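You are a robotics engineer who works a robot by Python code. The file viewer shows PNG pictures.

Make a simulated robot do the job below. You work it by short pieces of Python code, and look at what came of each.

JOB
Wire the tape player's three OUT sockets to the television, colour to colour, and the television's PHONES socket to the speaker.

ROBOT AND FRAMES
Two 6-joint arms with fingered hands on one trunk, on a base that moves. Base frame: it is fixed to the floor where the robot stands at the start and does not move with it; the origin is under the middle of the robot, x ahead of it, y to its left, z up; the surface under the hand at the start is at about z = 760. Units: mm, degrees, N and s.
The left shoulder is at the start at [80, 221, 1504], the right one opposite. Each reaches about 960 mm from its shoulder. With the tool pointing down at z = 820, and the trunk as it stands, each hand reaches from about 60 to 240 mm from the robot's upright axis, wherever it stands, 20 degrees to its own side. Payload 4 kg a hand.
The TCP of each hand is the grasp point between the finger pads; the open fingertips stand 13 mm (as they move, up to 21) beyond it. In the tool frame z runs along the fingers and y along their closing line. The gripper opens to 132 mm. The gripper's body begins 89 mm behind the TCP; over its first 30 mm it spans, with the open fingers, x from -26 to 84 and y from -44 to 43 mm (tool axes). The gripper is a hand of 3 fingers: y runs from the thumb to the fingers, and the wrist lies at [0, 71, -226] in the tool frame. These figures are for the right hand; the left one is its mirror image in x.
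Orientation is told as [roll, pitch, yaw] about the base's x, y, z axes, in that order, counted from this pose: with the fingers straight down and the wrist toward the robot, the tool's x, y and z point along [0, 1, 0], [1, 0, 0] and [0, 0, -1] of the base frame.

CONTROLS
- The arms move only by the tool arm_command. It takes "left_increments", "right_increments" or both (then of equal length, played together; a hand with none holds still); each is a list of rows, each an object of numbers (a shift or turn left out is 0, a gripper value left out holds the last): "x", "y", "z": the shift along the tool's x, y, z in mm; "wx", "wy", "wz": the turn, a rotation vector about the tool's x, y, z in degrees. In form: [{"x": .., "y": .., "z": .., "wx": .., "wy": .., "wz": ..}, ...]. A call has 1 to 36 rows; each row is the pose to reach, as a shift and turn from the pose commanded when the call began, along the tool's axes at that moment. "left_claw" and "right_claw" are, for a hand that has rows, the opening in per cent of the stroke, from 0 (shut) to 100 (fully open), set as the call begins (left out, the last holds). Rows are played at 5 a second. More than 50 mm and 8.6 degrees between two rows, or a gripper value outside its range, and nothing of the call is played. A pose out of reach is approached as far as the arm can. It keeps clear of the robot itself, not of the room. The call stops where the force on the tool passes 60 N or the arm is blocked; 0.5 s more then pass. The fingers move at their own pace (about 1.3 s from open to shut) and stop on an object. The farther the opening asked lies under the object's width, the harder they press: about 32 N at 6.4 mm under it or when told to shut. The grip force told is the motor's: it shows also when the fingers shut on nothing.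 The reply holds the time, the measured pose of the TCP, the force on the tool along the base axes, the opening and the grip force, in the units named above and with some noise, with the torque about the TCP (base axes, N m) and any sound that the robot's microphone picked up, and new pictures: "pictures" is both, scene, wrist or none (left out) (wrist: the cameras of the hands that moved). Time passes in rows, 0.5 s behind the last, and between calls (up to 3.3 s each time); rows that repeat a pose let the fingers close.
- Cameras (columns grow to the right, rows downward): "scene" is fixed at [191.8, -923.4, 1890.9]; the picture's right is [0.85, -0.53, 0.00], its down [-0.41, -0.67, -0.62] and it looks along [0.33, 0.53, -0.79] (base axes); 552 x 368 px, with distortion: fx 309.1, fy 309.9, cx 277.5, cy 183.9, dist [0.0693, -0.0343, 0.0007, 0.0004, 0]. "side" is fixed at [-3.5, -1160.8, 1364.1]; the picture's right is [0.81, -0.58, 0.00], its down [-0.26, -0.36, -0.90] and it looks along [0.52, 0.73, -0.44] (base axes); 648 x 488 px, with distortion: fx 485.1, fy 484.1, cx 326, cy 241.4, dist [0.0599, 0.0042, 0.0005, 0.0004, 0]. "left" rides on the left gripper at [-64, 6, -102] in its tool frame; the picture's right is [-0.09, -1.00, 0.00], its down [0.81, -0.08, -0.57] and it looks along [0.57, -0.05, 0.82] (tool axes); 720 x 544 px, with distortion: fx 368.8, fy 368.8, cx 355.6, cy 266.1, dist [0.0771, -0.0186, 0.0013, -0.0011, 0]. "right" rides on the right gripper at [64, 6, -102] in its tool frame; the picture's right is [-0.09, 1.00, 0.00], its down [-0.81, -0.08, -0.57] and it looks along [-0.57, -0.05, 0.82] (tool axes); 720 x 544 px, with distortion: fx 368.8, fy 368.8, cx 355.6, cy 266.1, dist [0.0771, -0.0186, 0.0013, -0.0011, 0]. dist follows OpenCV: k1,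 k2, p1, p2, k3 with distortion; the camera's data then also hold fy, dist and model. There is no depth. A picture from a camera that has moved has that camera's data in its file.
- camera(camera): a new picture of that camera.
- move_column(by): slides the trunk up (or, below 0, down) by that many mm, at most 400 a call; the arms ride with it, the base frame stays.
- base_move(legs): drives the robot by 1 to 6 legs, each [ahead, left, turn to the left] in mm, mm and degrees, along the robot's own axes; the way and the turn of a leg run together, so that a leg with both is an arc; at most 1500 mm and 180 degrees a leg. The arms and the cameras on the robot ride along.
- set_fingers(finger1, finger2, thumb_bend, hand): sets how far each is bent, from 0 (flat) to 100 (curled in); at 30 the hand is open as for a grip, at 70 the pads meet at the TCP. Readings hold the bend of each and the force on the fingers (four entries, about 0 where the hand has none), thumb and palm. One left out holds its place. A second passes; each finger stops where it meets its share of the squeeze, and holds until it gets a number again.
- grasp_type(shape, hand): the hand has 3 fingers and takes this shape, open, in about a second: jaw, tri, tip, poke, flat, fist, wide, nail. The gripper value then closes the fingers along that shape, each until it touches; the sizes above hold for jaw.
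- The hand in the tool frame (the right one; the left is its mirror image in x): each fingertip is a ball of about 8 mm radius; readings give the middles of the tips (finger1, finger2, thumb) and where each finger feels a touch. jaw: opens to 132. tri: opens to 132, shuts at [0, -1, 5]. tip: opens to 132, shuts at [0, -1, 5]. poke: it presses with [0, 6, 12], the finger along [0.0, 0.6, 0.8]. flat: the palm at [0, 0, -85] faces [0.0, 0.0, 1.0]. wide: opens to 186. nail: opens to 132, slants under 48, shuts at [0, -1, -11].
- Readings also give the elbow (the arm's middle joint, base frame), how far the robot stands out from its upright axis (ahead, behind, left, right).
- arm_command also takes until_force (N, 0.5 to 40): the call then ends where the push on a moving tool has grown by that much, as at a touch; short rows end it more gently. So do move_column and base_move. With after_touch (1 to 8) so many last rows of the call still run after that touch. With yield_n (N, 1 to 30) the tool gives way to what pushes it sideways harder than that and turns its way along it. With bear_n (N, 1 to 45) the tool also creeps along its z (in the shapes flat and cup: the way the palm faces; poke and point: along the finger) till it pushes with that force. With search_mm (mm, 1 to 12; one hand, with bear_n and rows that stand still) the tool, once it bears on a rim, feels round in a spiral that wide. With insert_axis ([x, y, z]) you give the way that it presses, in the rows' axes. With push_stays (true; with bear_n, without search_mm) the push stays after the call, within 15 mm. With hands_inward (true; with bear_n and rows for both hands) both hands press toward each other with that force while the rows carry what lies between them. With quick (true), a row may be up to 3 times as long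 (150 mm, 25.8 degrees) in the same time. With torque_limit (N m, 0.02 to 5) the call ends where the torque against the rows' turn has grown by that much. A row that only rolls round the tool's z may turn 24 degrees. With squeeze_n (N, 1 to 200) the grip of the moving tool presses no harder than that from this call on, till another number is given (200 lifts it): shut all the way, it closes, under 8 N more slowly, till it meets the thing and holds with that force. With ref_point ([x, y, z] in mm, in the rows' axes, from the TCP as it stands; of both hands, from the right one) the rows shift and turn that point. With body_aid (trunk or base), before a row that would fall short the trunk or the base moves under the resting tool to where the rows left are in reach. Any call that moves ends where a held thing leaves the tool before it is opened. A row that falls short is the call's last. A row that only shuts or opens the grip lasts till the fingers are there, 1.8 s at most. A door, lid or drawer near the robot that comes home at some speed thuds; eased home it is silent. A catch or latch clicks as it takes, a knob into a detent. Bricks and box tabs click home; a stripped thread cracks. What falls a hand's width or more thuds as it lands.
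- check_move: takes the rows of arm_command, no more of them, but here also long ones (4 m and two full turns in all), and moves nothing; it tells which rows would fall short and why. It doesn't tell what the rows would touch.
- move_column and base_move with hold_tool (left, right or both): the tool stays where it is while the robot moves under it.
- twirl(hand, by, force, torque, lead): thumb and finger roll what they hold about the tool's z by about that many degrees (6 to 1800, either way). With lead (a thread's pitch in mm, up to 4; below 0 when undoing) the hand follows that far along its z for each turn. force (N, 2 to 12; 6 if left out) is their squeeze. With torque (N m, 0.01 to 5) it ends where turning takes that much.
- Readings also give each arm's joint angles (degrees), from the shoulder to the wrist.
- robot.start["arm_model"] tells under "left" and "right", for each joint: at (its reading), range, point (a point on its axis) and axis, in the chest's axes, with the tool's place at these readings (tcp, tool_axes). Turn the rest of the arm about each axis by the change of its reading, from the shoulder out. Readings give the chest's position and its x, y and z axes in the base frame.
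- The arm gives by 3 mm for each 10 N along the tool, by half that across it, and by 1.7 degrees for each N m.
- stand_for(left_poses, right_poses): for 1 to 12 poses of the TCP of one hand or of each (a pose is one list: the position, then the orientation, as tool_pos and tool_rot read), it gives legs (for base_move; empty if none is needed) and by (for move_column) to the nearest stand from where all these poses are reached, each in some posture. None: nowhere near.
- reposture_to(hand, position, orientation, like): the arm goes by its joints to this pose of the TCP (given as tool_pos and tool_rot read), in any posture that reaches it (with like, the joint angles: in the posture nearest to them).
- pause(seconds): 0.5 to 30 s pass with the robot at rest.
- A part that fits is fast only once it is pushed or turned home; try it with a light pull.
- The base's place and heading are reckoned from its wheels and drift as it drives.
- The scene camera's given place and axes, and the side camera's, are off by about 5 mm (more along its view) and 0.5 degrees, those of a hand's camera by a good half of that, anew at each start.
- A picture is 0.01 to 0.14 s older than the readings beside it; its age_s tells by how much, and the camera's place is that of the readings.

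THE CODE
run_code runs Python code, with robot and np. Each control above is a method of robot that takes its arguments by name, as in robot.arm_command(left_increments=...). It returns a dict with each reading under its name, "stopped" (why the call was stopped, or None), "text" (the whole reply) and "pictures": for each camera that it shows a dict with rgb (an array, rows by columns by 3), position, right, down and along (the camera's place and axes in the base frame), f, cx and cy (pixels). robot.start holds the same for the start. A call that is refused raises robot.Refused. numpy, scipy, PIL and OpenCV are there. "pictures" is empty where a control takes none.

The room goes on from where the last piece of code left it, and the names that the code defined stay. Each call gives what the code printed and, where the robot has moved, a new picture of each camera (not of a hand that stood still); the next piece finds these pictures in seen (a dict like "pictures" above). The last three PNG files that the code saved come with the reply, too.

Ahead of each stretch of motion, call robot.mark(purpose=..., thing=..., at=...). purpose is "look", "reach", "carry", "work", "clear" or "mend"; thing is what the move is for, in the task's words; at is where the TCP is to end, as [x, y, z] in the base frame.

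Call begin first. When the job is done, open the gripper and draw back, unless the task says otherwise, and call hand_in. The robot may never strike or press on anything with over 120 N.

Request:
begin()

```text
The code runs in /workdir/runs/start0.
clock: 0.0
left_tool_pos: [527.4, 680.9, 1083.4]
left_tool_rot: [0.0, 0.1, 0.0]
left_force: [1.0, -0.3, -0.4]
left_moment: [0.01, 0.05, -0.01]
left_opening: 131.8
left_finger_force: 0.1
left_shape: jaw
left_bend: [30.0, 30.0, 30.0]
left_finger forces: [0.1, 0.1, 0.0, 0.1, 0.0, 0.1]
left_fingertips: [[-11.9, 74.0, 5.7], [12.0, 74.6, 4.8], [0.2, -74.6, 3.5]]
left_joint angles: [41.8, 63.7, 0.0, 22.5, -28.2, -115.2, -47.3]
left_elbow: [338.7, 455.9, 1371.0]
right_tool_pos: [528.5, -681.7, 1084.6]
right_tool_rot: [0.0, 0.1, 0.0]
right_force: [0.4, -0.6, 0.6]
right_moment: [0.01, 0.04, -0.01]
right_opening: 132.0
right_finger_force: 0.2
right_shape: jaw
right_bend: [30.0, 30.0, 30.0]
right_finger forces: [0.0, 0.0, 0.0, 0.1, 0.1, 0.0]
right_fingertips: [[12.0, 74.7, 5.2], [-12.4, 73.5, 4.7], [-0.4, -75.3, 4.6]]
right_joint angles: [41.8, 63.5, 0.0, 23.1, -28.3, -115.6, -47.5]
right_elbow: [343.3, -456.5, 1369.1]
trunk travel left (down, up): [-756.0, 84.0]
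robot x, y, heading: [2.2, -0.6, -0.0]
stands out: [667.0, 290.0, 738.0, 738.0]
chest position: [4.4, -0.4, 1502.8]
chest axes: [[1.0, 0.0, -0.0033], [0.0, 1.0, 0.0], [0.0033, 0.0, 1.0]]
at 0 s; pictures: scene, right, left, side
```

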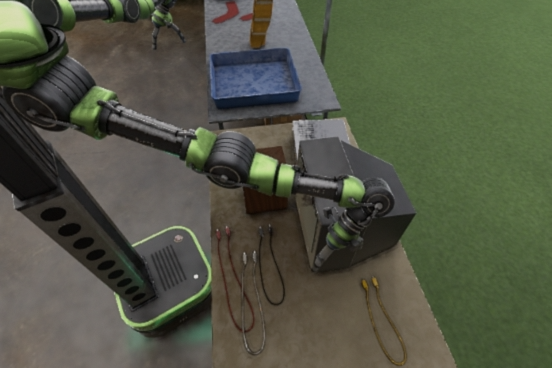

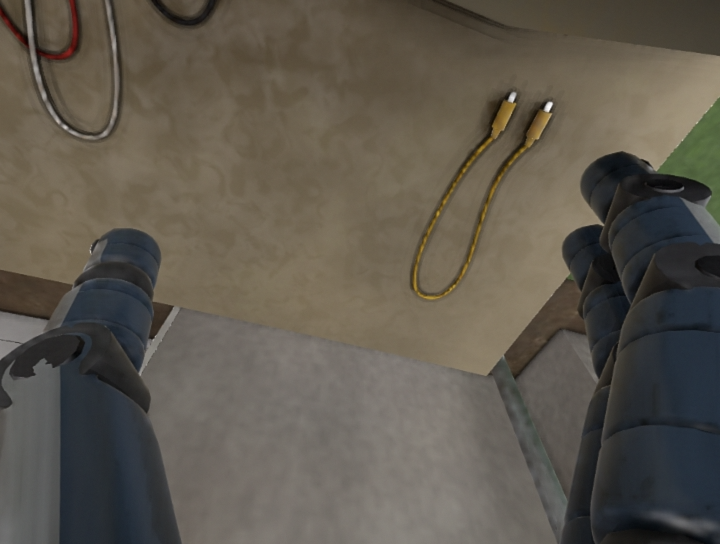

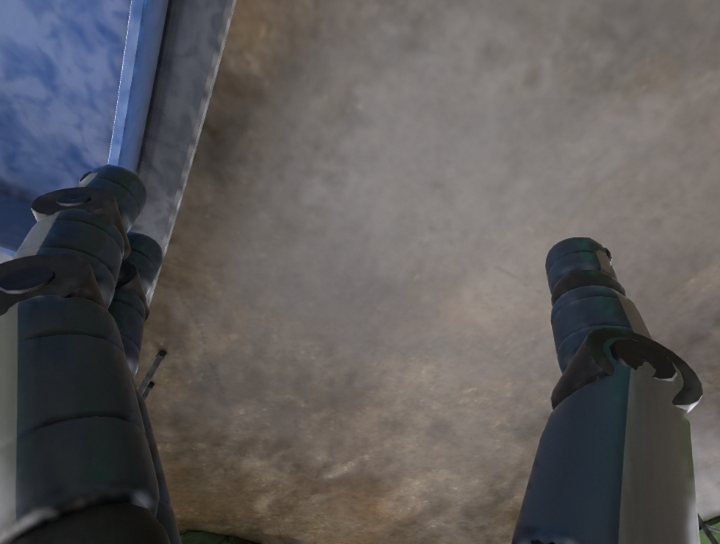

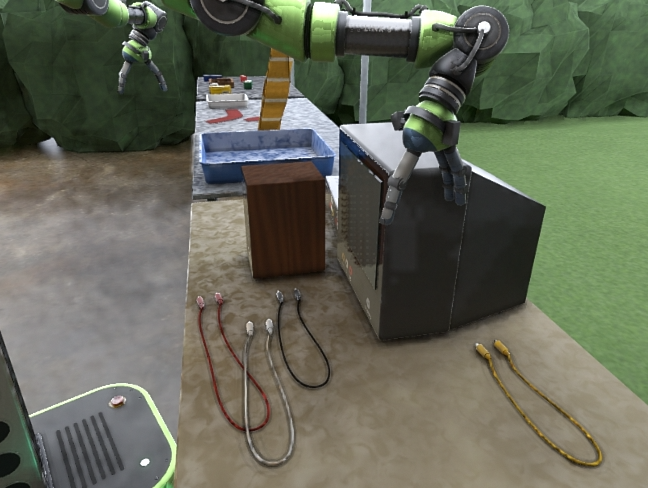

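```python
import numpy as np, cv2, json
from PIL import Image
print(robot.start.keys())
for k,v in robot.start['pictures'].items():
    print(k,{a:(b if a!='rgb' else b.shape) for a,b in v.items()})
print(json.dumps(robot.start['arm_model'],default=str))
def save(img,name,scale=1,crop=None):
    if crop is not None:
        x0,y0,x1,y1=crop; img=img[y0:y1,x0:x1]
    im=cv2.resize(np.ascontiguousarray(img),None,fx=scale,fy=scale,interpolation=cv2.INTER_CUBIC)
    Image.fromarray(im).save(name)
P=robot.start['pictures']
save(P['scene']['rgb'],'a.png',4,(190,90,460,368))
save(P['side']['rgb'],'b.png',3,(160,100,640,488))
```

```text
dict_keys(['stopped', 'text', 'clock', 'left_tool_pos', 'left_tool_rot', 'left_force', 'left_moment', 'left_opening', 'left_finger_force', 'left_shape', 'left_bend', 'left_finger forces', 'left_fingertips', 'left_joint angles', 'left_elbow', 'right_tool_pos', 'right_tool_rot', 'right_force', 'right_moment', 'right_opening', 'right_finger_force', 'right_shape', 'right_bend', 'right_finger forces', 'right_fingertips', 'right_joint angles', 'right_elbow', 'trunk travel left (down, up)', 'robot x, y, heading', 'stands out', 'chest position', 'chest axes', 'pictures', 'arm_model'])
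scene {'position': array([ 191.8, -923.4, 1890.9]), 'right': array([ 0.8501, -0.5266,  0.    ]), 'down': array([-0.4137, -0.6679, -0.6187]), 'along': array([ 0.3258,  0.526 , -0.7856]), 'f': 309.1, 'cx': 277.5, 'cy': 183.9, 'fy': 309.9, 'dist': array([ 0.0693, -0.0343,  0.0007,  0.0004,  0.    ]), 'model': 'radial', 'age_s': 0.13, 'rgb': (368, 552, 3)}
right {'position': array([ 534.2, -617.2, 1186.5]), 'right': array([ 9.959e-01, -9.090e-02, -8.000e-04]), 'down': array([-0.0739, -0.8145,  0.5754]), 'along': array([-0.0529, -0.5729, -0.8179]), 'f': 368.8, 'cx': 355.6, 'cy': 266.1, 'fy': 368.8, 'dist': array([ 0.0771, -0.0186,  0.0013, -0.0011,  0.    ]), 'model': 'radial', 'age_s': 0.132, 'rgb': (544, 720, 3)}
left {'position': array([ 534.8,  617.6, 1187. ]), 'right': array([-9.956e-01, -9.350e-02,  4.000e-04]), 'down': array([-0.0762,  0.8147,  0.5748]), 'along': array([-0.054 ,  0.5723, -0.8182]), 'f': 368.8, 'cx': 355.6, 'cy': 266.1, 'fy': 368.8, 'dist': array([ 0.0771, -0.0186,  0.0013, -0.0011,  0.    ]), 'model': 'radial', 'age_s': 0.123, 'rgb': (544, 720, 3)}
side {'position': array([   -3.5, -1160.8,  1364.1]), 'right': array([ 0.8117, -0.5841,  0.    ]), 'down': array([-0.2594, -0.3606, -0.8959]), 'along': array([ 0.5233,  0.7272, -0.4442]), 'f': 485.1, 'cx': 326.0, 'cy': 241.4, 'fy': 484.1, 'dist': array([0.0599, 0.0042, 0.0005, 0.0004, 0.    ]), 'model': 'radial', 'age_s': 0.111, 'rgb': (488, 648, 3)}
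{"left": {"at": [41.8, 63.69, 0.0, 22.48, -28.18, -115.23, -47.29], "range": [[-107.0, 107.0], [-66.0, 124.0], [0.0, 0.0], [2.0, 147.0], [-164.0, 164.0], [-115.0, 115.0], [-172.0, 172.0]], "point": [[74.6, 220.9, 104.0], [75.0, 220.9, 0.4], [150.3, 288.1, -49.2], [338.5, 456.1, -130.9], [418.2, 527.2, -175.8], [591.2, 681.9, -190.8], [546.5, 681.9, -244.6]], "axis": [[-0.0033, 0.0, 1.0], [0.6665, -0.7455, 0.0023], [0.0, 0.0, 0.0], [0.6665, -0.7455, 0.0023], [-0.744, -0.6651, 0.0644], [0.5656, -0.6782, -0.4692], [0.6389, 0.0006, 0.7692]], "slides": [false, false, false, false, false, false, false], "tcp": [521.7, 681.8, -416.8], "tool_axes": [[-0.0006, 1.0, -0.0003], [1.0, 0.0006, 0.005], [0.005, -0.0003, -1.0]]}, "right": {"at": [41.8, 63.48, 0.0, 23.1, -28.26, -115.56, -47.52], "range": [[-107.0, 107.0], [-66.0, 124.0], [0.0, 0.0], [2.0, 147.0], [-164.0, 164.0], [-115.0, 115.0], [-172.0, 172.0]], "point": [[74.6, -220.8, 104.0], [75.0, -220.8, 0.4], [150.2, -287.9, -49.6], [338.2, -455.7, -132.2], [418.0, -527.1, -176.4], [591.2, -681.8, -189.7], [546.4, -681.8, -243.5]], "axis": [[0.0033, 0.0, -1.0], [-0.6666, -0.7454, -0.0022], [0.0, 0.0, 0.0], [-0.6666, -0.7454, -0.0022], [0.7443, -0.6654, -0.0572], [-0.5676, -0.6754, 0.4708], [-0.6386, 0.0003, -0.7695]], "slides": [false, false, false, false, false, false, false], "tcp": [521.7, -681.7, -415.7], "tool_axes": [[0.0001, 1.0, 0.0003], [1.0, -0.0001, 0.0054], [0.0054, 0.0003, -1.0]]}}
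at 0 s; pictures: a.png, b.png
```

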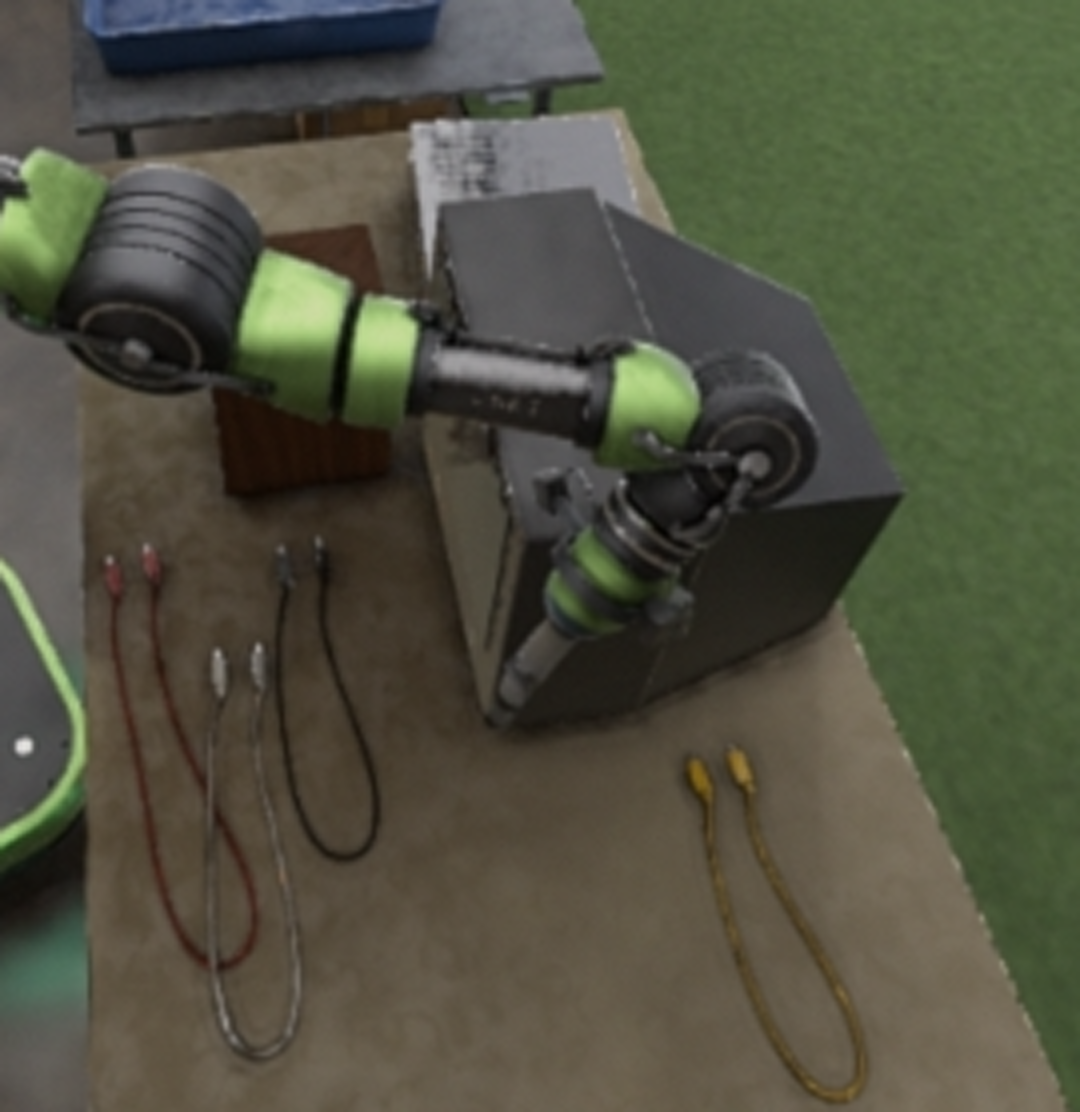

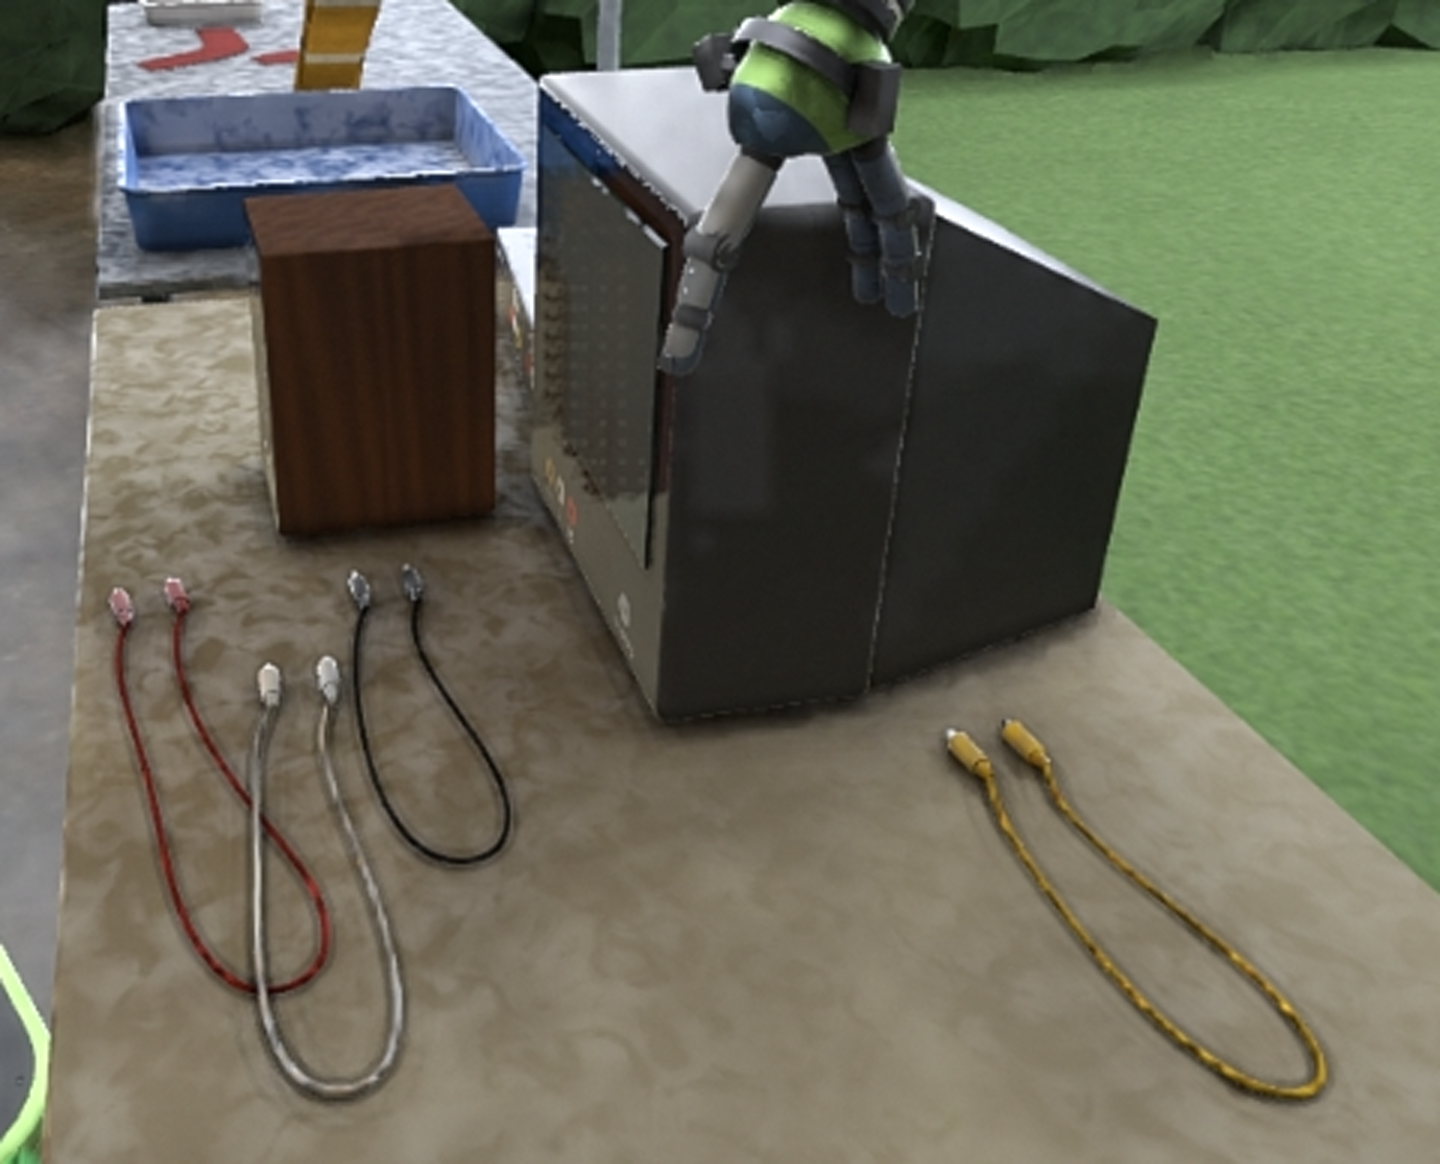

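```python
from scipy.spatial.transform import Rotation as Rot
def camK(c):
    return np.array([[c['f'],0,c['cx']],[0,c.get('fy',c['f']),c['cy']],[0,0,1.]]), np.array(c.get('dist',np.zeros(5)),float)
def camR(c):
    R=np.array([c['right'],c['down'],c['along']],float)
    u,s,vt=np.linalg.svd(R); return u@vt
def proj(c,X):
    X=np.atleast_2d(np.array(X,float)); K,d=camK(c)
    Y=(X-c['position'])@camR(c).T
    x=Y[:,0]/Y[:,2]; y=Y[:,1]/Y[:,2]; r2=x*x+y*y
    k=1+d[0]*r2+d[1]*r2**2+d[4]*r2**3
    xd=x*k+2*d[2]*x*y+d[3]*(r2+2*x*x); yd=y*k+d[2]*(r2+2*y*y)+2*d[3]*x*y
    out=np.stack([K[0,0]*xd+K[0,2],K[1,1]*yd+K[1,2]],1)
    out[(Y[:,2]<=0)|(r2>3)]=-1e4
    return out
def ray(c,uv):
    K,d=camK(c)
    p=cv2.undistortPointsIter(np.array(uv,float).reshape(-1,1,2),K,d,None,None,(3,50,1e-9)).reshape(-1,2)
    r=np.c_[p,np.ones(len(p))]@camR(c)
    return r/np.linalg.norm(r,axis=1,keepdims=True)
def onplane(c,uv,p0,n):
    r=ray(c,uv); n=np.array(n,float)
    t=((np.array(p0,float)-c['position'])@n)/(r@n)
    return c['position']+r*t[:,None]
def onz(c,uv,z): return onplane(c,uv,[0,0,z],[0,0,1])
def tri(obs):
    A=np.zeros((3,3));b=np.zeros(3);L=[]
    for c,uv in obs:
        r=ray(c,uv)[0];M=np.eye(3)-np.outer(r,r);A+=M;b+=M@c['position'];L.append((M,c['position']))
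    X=np.linalg.solve(A,b)
    return X,[round(float(np.linalg.norm(M@(X-p))),2) for M,p in L]
def rectify(c,o,ex,ey,w,h,s):
    # o top-left, ex right, ey down ; s px per mm
    u,v=np.meshgrid(np.arange(int(w*s))/s,np.arange(int(h*s))/s)
    X=np.array(o,float)+u.reshape(-1,1)*np.array(ex,float)+v.reshape(-1,1)*np.array(ey,float)
    p=proj(c,X).astype(np.float32)
    return cv2.remap(np.ascontiguousarray(c['rgb']),p[:,0].reshape(u.shape),p[:,1].reshape(u.shape),cv2.INTER_CUBIC)
np.set_printoptions(precision=1,suppress=True,linewidth=150)
sc,sd,rc=P['scene'],P['side'],P['right']
def A(x,y): return (190+(x+.5)/4-.5,90+(y+.5)/4-.5)
def B(x,y): return (160+(x+.5)/3-.5,100+(y+.5)/3-.5)
pts={'red1':(A(113,578),B(121,606)),'red2':(A(151,564),B(176,594)),'wh1':(A(219,673),B(269,684)),'wh2':(A(259,667),B(328,676)),
'bk1':(A(284,568),B(359,590)),'bk2':(A(321,556),B(412,582)),'y1':(A(698,778),B(967,752)),'y2':(A(739,769),B(1023,741)),
'spk_bl':(A(226,494),B(280,533)),'spk_br':(A(390,474),B(494,514)),'spk_top_far_r':(A(366,226),B(456,186)),
'tv_fb':(A(490,728),B(660,716)),'tv_back_b':(A(834,620),B(1096,606)),'tv_back_t':(A(903,492),B(1157,320)),'tv_far_top':(A(441,204),B(541,76)),
'tape_far_top':(A(412,124),B(498,230))}
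for k,(a,b) in pts.items():
    print(k,*tri([(sc,a),(sd,b)]),onz(sc,a,765)[0],onz(sd,b,765)[0])
print('y1 r',tri([(rc,(504,115)),(sd,B(967,752)),(sc,A(698,778))]))
print('y2 r',tri([(rc,(539,124)),(sd,B(1023,741)),(sc,A(739,769))]))
print('edge',onz(sd,[B(95,310),B(50,1100),B(1100,598),B(1439,890)],760),onz(sc,[A(80,400),A(90,1100),A(622,110),A(1065,1100)],760))
for n,c in (('a',sc),('b',sd)):
    im=rectify(c,[1300,500,760],[0,-1,0],[-1,0,0],1600,1400,0.75)
    for x in range(0,1300,100):
        cv2.line(im,(0,int((1300-x)*.75)),(1200,int((1300-x)*.75)),(255,255,0),1); cv2.putText(im,str(x),(2,int((1300-x)*.75)),0,.5,(255,255,255))
    for y in range(-1000,500,100):
        cv2.line(im,(int((500-y)*.75),0),(int((500-y)*.75),1100),(255,255,0),1); cv2.putText(im,str(y),(int((500-y)*.75),15),0,.5,(255,255,255))
    save(im,n+'.png')
```

```text
red1 [ 308.4 -256.5  759.3] [6.44, 6.44] [ 313.6 -263.   765. ] [ 300.1 -261.3  765. ]
red2 [ 349.5 -260.8  756.3] [6.03, 6.03] [ 353.6 -268.9  765. ] [ 339.5 -270.1  765. ]
wh1 [ 352.7 -405.7  757.9] [6.23, 6.23] [ 357.  -412.1  765. ] [ 343.4 -410.9  765. ]
wh2 [ 389.5 -421.   757.8] [5.6, 5.6] [ 393.  -427.2  765. ] [ 380.4 -426.5  765. ]
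bk1 [ 464.7 -337.6  756.3] [6.21, 6.21] [ 467.8 -345.5  765. ] [ 453.1 -345.7  765. ]
bk2 [ 507.4 -343.4  750.5] [5.0, 5.0] [ 507.5 -353.6  765. ] [ 491.5 -359.7  765. ]
y1 [ 684.6 -727.6  755. ] [4.12, 4.12] [ 683.  -732.4  765. ] [ 670.2 -731.9  765. ]
y2 [ 722.8 -741.   755.2] [3.76, 3.76] [ 720.7 -745.5  765. ] [ 708.2 -745.3  765. ]
spk_bl [ 456.6 -225.6  755.9] [6.03, 6.03] [ 459.5 -234.3  765. ] [ 444.9 -235.9  765. ]
spk_br [ 624.4 -292.8  748.7] [6.92, 6.92] [ 623.7 -305.8  765. ] [ 602.4 -311.7  765. ]
spk_top_far_r [ 675.8 -161.5  993.9] [4.52, 4.52] [803.9  29.6 765. ] [1090.4  461.3  765. ]
tv_fb [ 546.4 -589.8  758.4] [5.6, 5.6] [ 548.6 -595.3  765. ] [ 536.  -592.6  765. ]
tv_back_b [ 907.6 -674.   752.8] [7.52, 7.52] [ 905.  -682.4  765. ] [ 883.2 -678.9  765. ]
tv_back_t [ 902.9 -670.3  984.2] [2.7, 2.7] [1077.2 -611.7  765. ] [1422.  -384.7  765. ]
tv_far_top [ 686.5 -267.5 1105.8] [5.97, 5.97] [908.1  12.1 765. ] [1586.   919.6  765. ]
tape_far_top [907.6  96.3 837.8] [6.37, 6.37] [962.5 162.7 765. ] [1027.8  274.6  765. ]
y1 r (array([ 683.1, -729.8,  758.8]), [2.61, 5.54, 3.0])
y2 r (array([ 721.3, -743.1,  759. ]), [2.89, 5.33, 2.49])
edge [[ 513.3  322.7  760. ]
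 [ 109.2 -636.8  760. ]
 [ 902.5 -670.1  760. ]
 [ 792.3 -952.   760. ]] [[  379.2   -30.9   760. ]
 [  106.   -671.2   760. ]
 [ 1229.6    36.9   760. ]
 [  757.2 -1068.7   760. ]]
at 0 s; pictures: a.png, b.png
```

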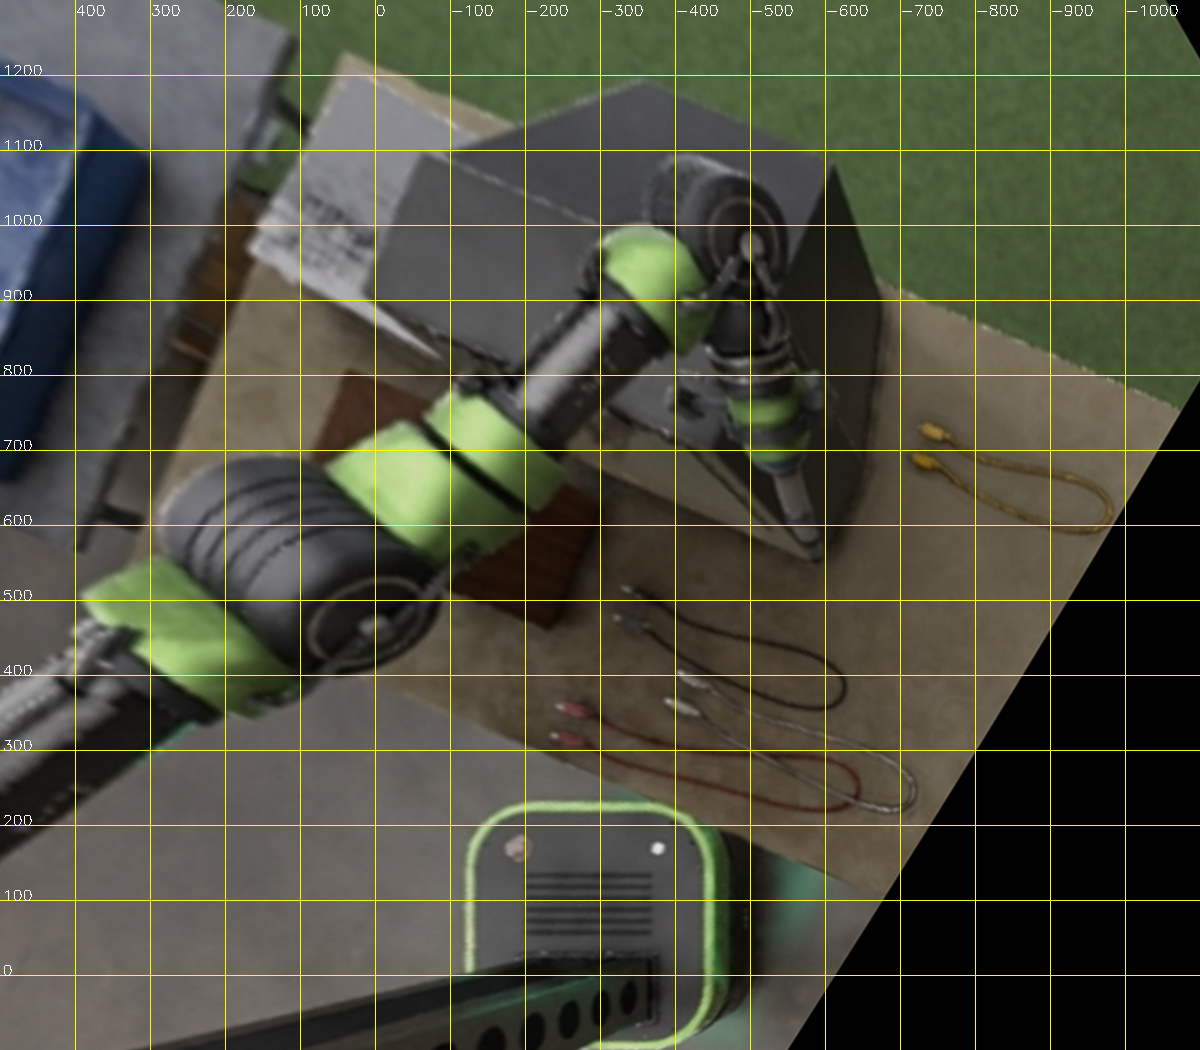

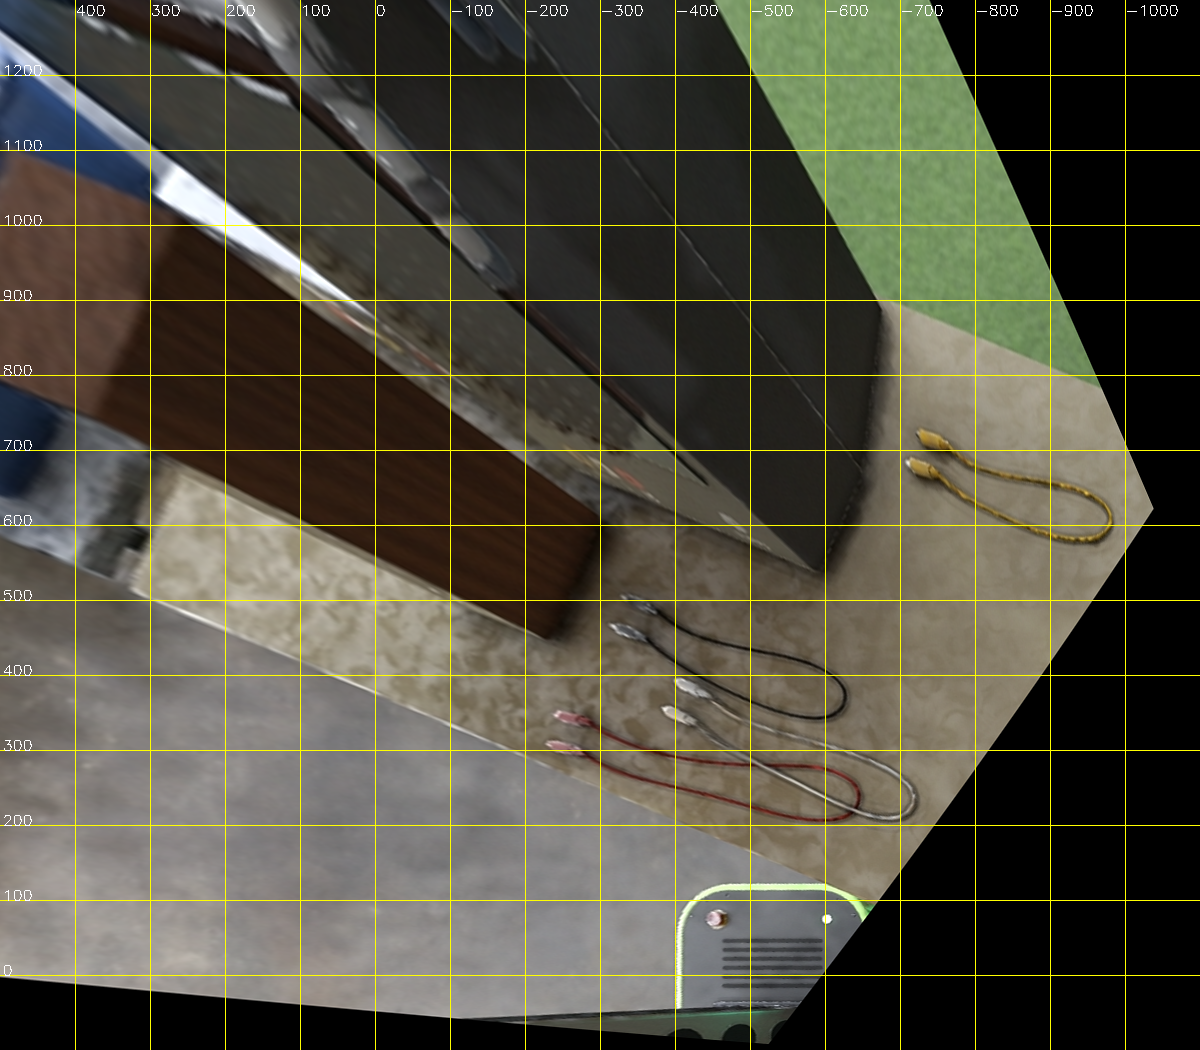

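```python
def avgcam(name,n=6):
    ims=[]
    for i in range(n):
        c=robot.camera(camera=name)['pictures'][name]; ims.append(c['rgb'].astype(np.float32))
    c=dict(c); c['rgb']=np.clip(np.mean(ims,0)+.5,0,255).astype(np.uint8); return c
rc=avgcam('right'); sd=avgcam('side'); sc=avgcam('scene')
save(rc['rgb'],'a.png',10,(470,75,580,165))
save(sd['rgb'],'b.png',8,(230,160,390,330))
r=robot.camera(camera='side'); print(r['text'])
```

```text
taken
at 0 s; pictures: a.png, b.png
```

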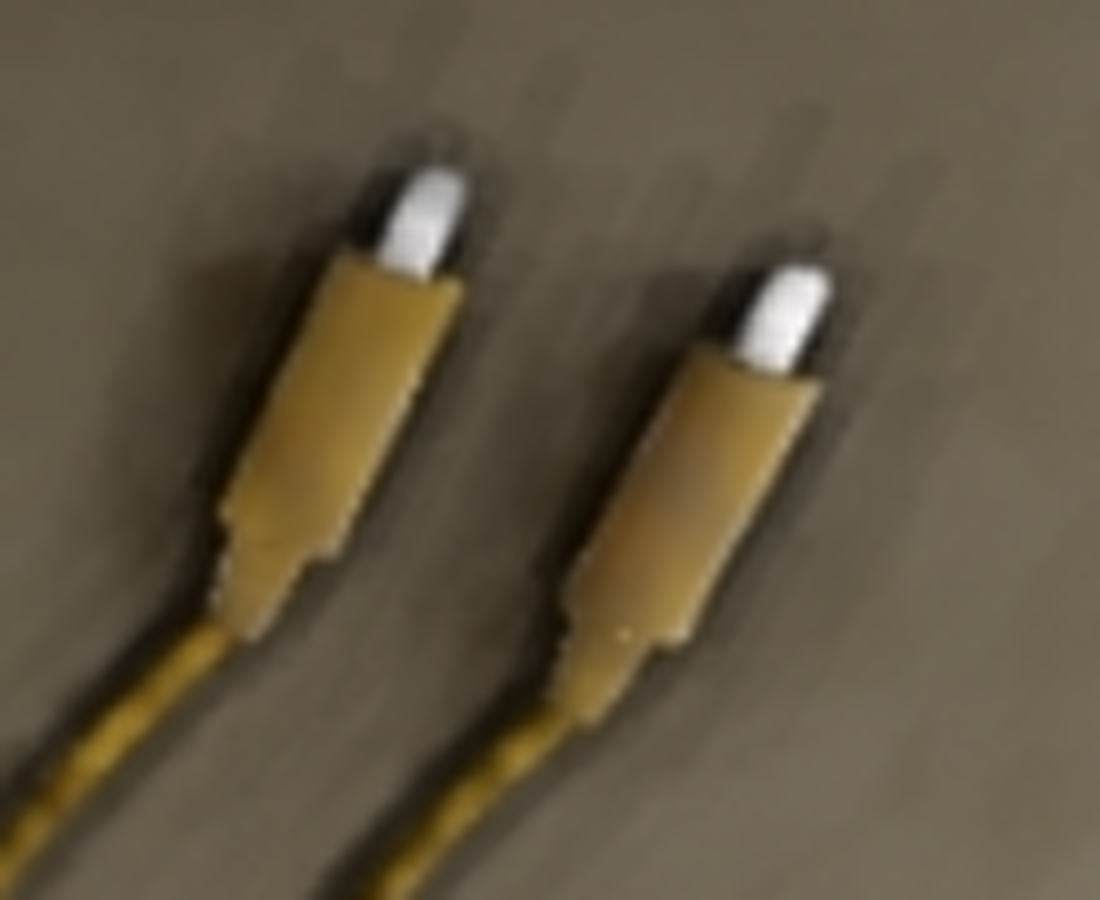

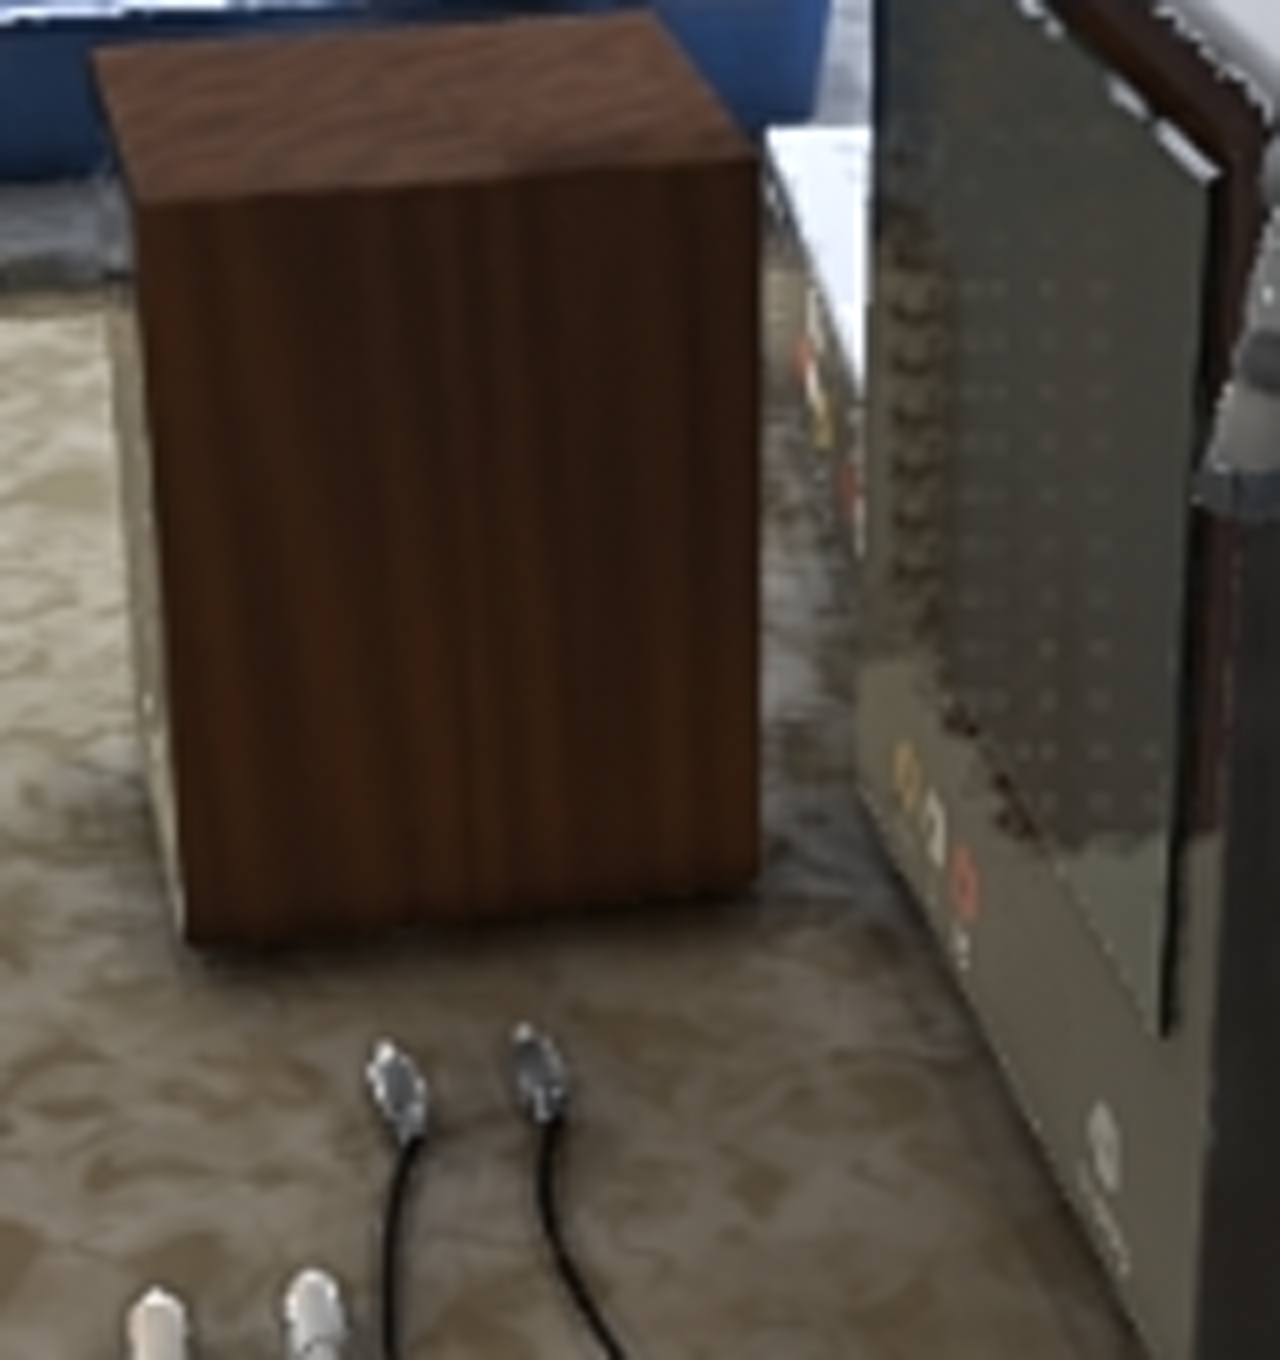

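```python
TH=np.radians(-23.0)
U=np.array([np.cos(TH),np.sin(TH),0]);V=np.array([-np.sin(TH),np.cos(TH),0]);Z=np.array([0,0,1.])
RT=np.array([U,V,Z]).T
def T(X): return np.array(X,float)@RT
def Bf(x): return np.array(x,float)@RT.T
def C(x,y): return (230+(x+.5)/8-.5,160+(y+.5)/8-.5)
print('tv corner',T(onz(sd,B(660,716),760)),T(onz(sd,C(858,800),760)))
u_tv=T(onz(sd,B(660,716),760))[0,0]
for n,p in (('y',C(906,775)),('w',C(935,825)),('r',C(964,884)),('ph',C(1104,1145))):
    print(n,T(onplane(sd,p,U*u_tv,U)))
print('spk',T(onz(sd,[C(187,940),C(757,885)],760)))
print('tape top',T(onz(sd,[C(768,128),C(862,400)],838)))
u_tp=T(onz(sd,[C(768,128),C(862,400)],838))[:,0].mean()
for n,p in (('r',C(804,362)),('w',C(813,395)),('y',C(821,425)),('r2',C(848,490)),('w2',C(860,530))):
    print(n,T(onplane(sd,p,U*u_tp,U)))
im=rectify(rc,Bf([1000,-350,770]),-V,-U,100,100,10); save(im,'a.png')
for n,c in (('b',sc),):
    im=rectify(c,Bf([1200,550,760]),-V,-U,1400,950,1)
    for x in range(300,1200,100):
        cv2.line(im,(0,1200-x),(1400,1200-x),(255,255,0),1); cv2.putText(im,str(x),(2,1200-x),0,.5,(255,255,255))
    for y in range(-800,550,100):
        cv2.line(im,(550-y,0),(550-y,1100),(255,255,0),1); cv2.putText(im,str(y),(550-y,15),0,.5,(255,255,255))
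    save(im,n+'.png')
def ln(pl): 
    X=onz(sd,[B(*p) for p in pl],762); return np.linalg.norm(np.diff(X,axis=0),axis=1).sum()
print('red',ln([(124,628),(122,670),(150,790),(175,890),(205,958),(245,988),(290,987),(322,960),(320,905),(290,855),(250,805),(210,745),(182,690),(178,650),(182,612)]))
print('white',ln([(270,706),(258,750),(256,850),(262,1000),(275,1060),(305,1088),(340,1097),(380,1080),(398,1030),(390,940),(360,860),(330,780),(324,740),(331,700)]))
print('black',ln([(362,608),(356,660),(363,740),(385,810),(420,850),(460,862),(495,848),(508,815),(490,760),(450,700),(420,650),(414,625),(417,600)]))
print('yellow',ln([(987,775),(1005,825),(1050,895),(1110,970),(1180,1035),(1250,1082),(1300,1095),(1322,1080),(1305,1035),(1260,980),(1180,910),(1100,850),(1060,805),(1045,765)]))
```

```text
tv corner [[ 727.2 -329.9  760. ]] [[722.9   8.2 760. ]]
y [[727.2 -35.7 791.6]]
w [[727.2 -70.8 792.7]]
r [[ 727.2 -104.4  790.7]]
ph [[ 727.2 -245.   789.5]]
spk [[502.1 -33.4 760. ]
 [678.7 -39.  760. ]]
tape top [[792.9 452.1 838. ]
 [759.9 155.2 838. ]]
r [[776.4 314.4 788. ]]
w [[776.4 298.8 780.3]]
y [[776.4 285.1 773.2]]
r2 [[776.4 240.6 764.8]]
w2 [[776.4 221.2 756.6]]
red 772.8706208844978
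white 655.8422488650934
black 588.1534196643266
yellow 512.6494458674074
at 0 s; pictures: a.png, b.png
```

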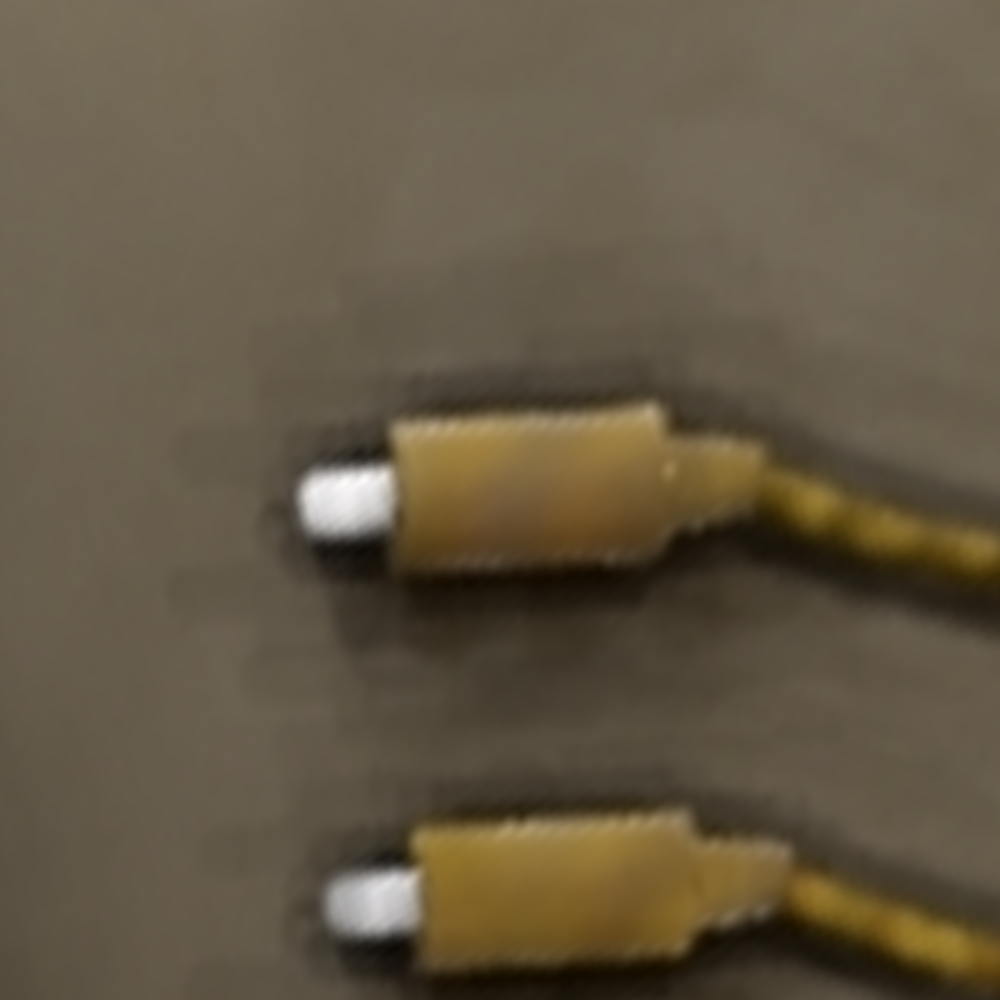

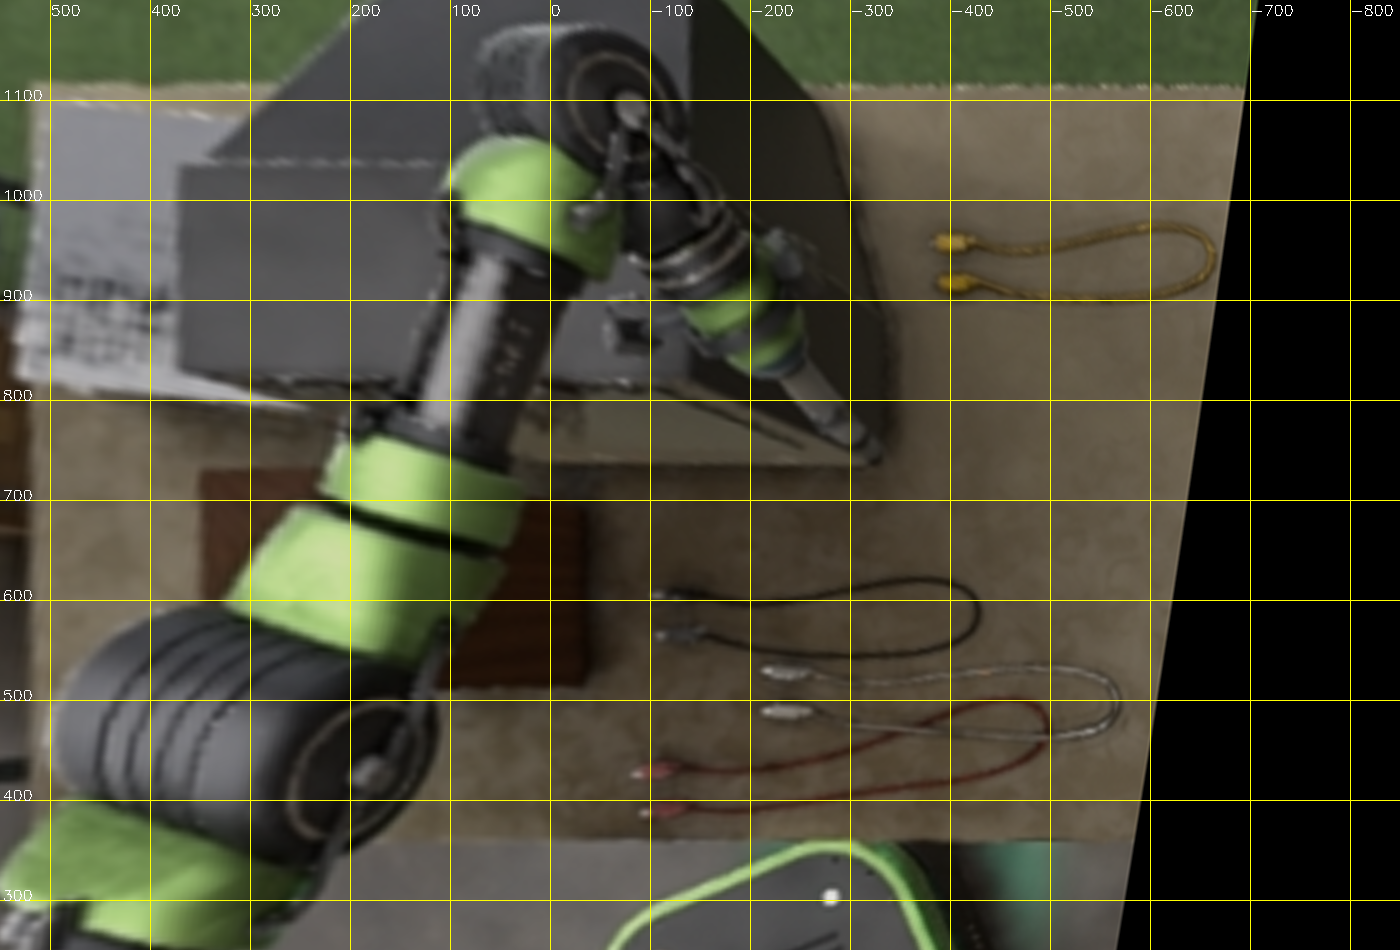

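```python
from scipy.optimize import least_squares
AM=robot.start['arm_model']
R0=np.array([[0,1,0],[1,0,0],[0,0,-1.]]).T
def rpy2R(rpy): return Rot.from_euler('xyz',rpy,degrees=True).as_matrix()@R0
def R2rpy(R): return Rot.from_matrix(R@R0.T).as_euler('xyz',degrees=True)
def rotv(a,deg):
    a=np.array(a,float); n=np.linalg.norm(a)
    if n<1e-9: return np.eye(3)
    a=a/n; t=np.radians(deg); K=np.array([[0,-a[2],a[1]],[a[2],0,-a[0]],[-a[1],a[0],0]])
    return np.eye(3)+np.sin(t)*K+(1-np.cos(t))*K@K
def fk(hand,q):
    m=AM[hand]; R=np.eye(3); t=np.zeros(3); pts=[]
    for i in range(7):
        p=np.array(m['point'][i]); pts.append(R@p+t)
        Ri=rotv(m['axis'][i],q[i]-m['at'][i])
        t=R@(p-Ri@p)+t; R=R@Ri
    A_=np.array(m['tool_axes']).T; u_,s_,vt=np.linalg.svd(A_)
    return R@np.array(m['tcp'])+t, R@(u_@vt), pts
IDX=[0,1,3,4,5,6]
def chest(bu,bv,hd,cz):
    # base at table coords, heading hd relative to the table normal
    return Bf([bu,bv,cz]), rotv(Z,hd+np.degrees(TH))
def ik(hand,p,R,ch,q0,bound=True):
    cp,cR=ch; pl=cR.T@(np.array(p)-cp); Rl=cR.T@R
    rng=np.array(AM[hand]['range'])[IDX]
    def f(x):
        q=np.zeros(7);q[IDX]=x; a,b,_=fk(hand,q)
        return np.r_[a-pl,200*Rot.from_matrix(b@Rl.T).as_rotvec()]
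    x0=np.array(q0,float)[IDX]
    if bound: s=least_squares(f,np.clip(x0,rng[:,0]+.1,rng[:,1]-.1),bounds=(rng[:,0],rng[:,1]),max_nfev=60)
    else: s=least_squares(f,x0,max_nfev=60)
    q=np.zeros(7);q[IDX]=s.x
    return q,np.linalg.norm(s.fun)
def Rgrip(hand,az,tilt,lean):
    # plug points at azimuth az (deg from +U towards +V); camera behind the plug; tilt: hand leans back; lean: hand leans to the plug's right
    f=rotv(Z,az)@U; l=np.cross(Z,f)
    x=-f if hand=='right' else f
    z=-Z; y=np.cross(z,x); R=np.array([x,y,z]).T
    return rotv(f,lean)@rotv(l,-tilt)@R
print(T(Rgrip('right',0,12,25).T))
print('table corner',T(onz(rc,[(490,375),(0,270),(719,100)],760)))
for cz in (1200,1350,1500):
  for nm,p,R in (('y1',[918,-408,768],Rgrip('right',90,12,0)),('y2',[958,-408,768],Rgrip('right',90,12,0)),('tv',[707,-36,792],Rgrip('right',0,12,25)),('tape',[760,280,792],Rgrip('right',0,12,0))):
    print(cz,nm,ik('right',Bf(p),R,chest(0,0,23,cz),AM['right']['at']))
r=robot.stand_for(right_poses=[list(Bf([958,-408,768]))+list(R2rpy(Rgrip('right',90,12,0))),list(Bf([707,-36,792]))+list(R2rpy(Rgrip('right',0,12,25)))])
print(r['text'])
g=lambda im:(255*(im/255.)**.6).astype(np.uint8)
save(g(sc['rgb']),'a.png',4,(90,190,260,368))
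save(g(sd['rgb']),'b.png',4,(0,130,260,488))
save(g(sc['rgb']),'c.png',6,(190,80,370,160))
```

```text
[[-1.   0.1 -0.2]
 [-0.   0.9  0.4]
 [ 0.2  0.4 -0.9]]
table corner [[1119.2 -794.8  760. ]
 [ 368.8 -797.7  760. ]
 [1116.2 -331.5  760. ]]
1200 y1 (array([  38.5,   71.8,    0. ,    2. ,   -5.4,  -28.3, -172. ]), np.float64(87.17153056712515))
1200 y2 (array([  37.9,   69. ,    0. ,    7.7,   -4.7,  -26.7, -172. ]), np.float64(96.73724884735229))
1200 tv (array([  10.9,   26.4,    0. ,   93.7,  -18.6, -113.2,  -79.8]), np.float64(1.927651521248333e-12))
1200 tape (array([-20. ,  69.6,   0. ,  12.1, -35.6, -93.1, -41.6]), np.float64(44.394463186278955))
1350 y1 (array([  38.3,   57.5,    0. ,    6.9,   -8.8,  -12.6, -172. ]), np.float64(106.72687060819743))
1350 y2 (array([  37.8,   57. ,    0. ,    8.8,   -8.3,  -10.8, -172. ]), np.float64(126.31581472229499))
1350 tv (array([ 10.9,  21.3,   0. ,  76. , -17.1, -91.4, -72.7]), np.float64(1.5127126974965846e-12))
1350 tape (array([-19.4,  58.3,   0. ,  12.1, -35.2, -77.4, -34.2]), np.float64(80.29151389495179))
1500 y1 (array([  43. ,   45.9,    0. ,   12.1, -108.7,   14.4,  -78.2]), np.float64(155.02283343150796))
1500 y2 (array([  41.9,   46.9,    0. ,   12.1, -104.9,   12.7,  -81.2]), np.float64(182.27604195886602))
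1500 tv (array([ 10.9,  29.3,   0. ,  37.1, -19.4, -62. , -62.8]), np.float64(6.286489473964376e-13))
1500 tape (array([-18.3,  47.9,   0. ,  12.1, -36.7, -61.3, -27.4]), np.float64(140.15243361683042))
legs: [[300.0, -150.0, 0.0]]
by: -200.0
at 0 s; pictures: scene, side, a.png, b.png, c.png
```

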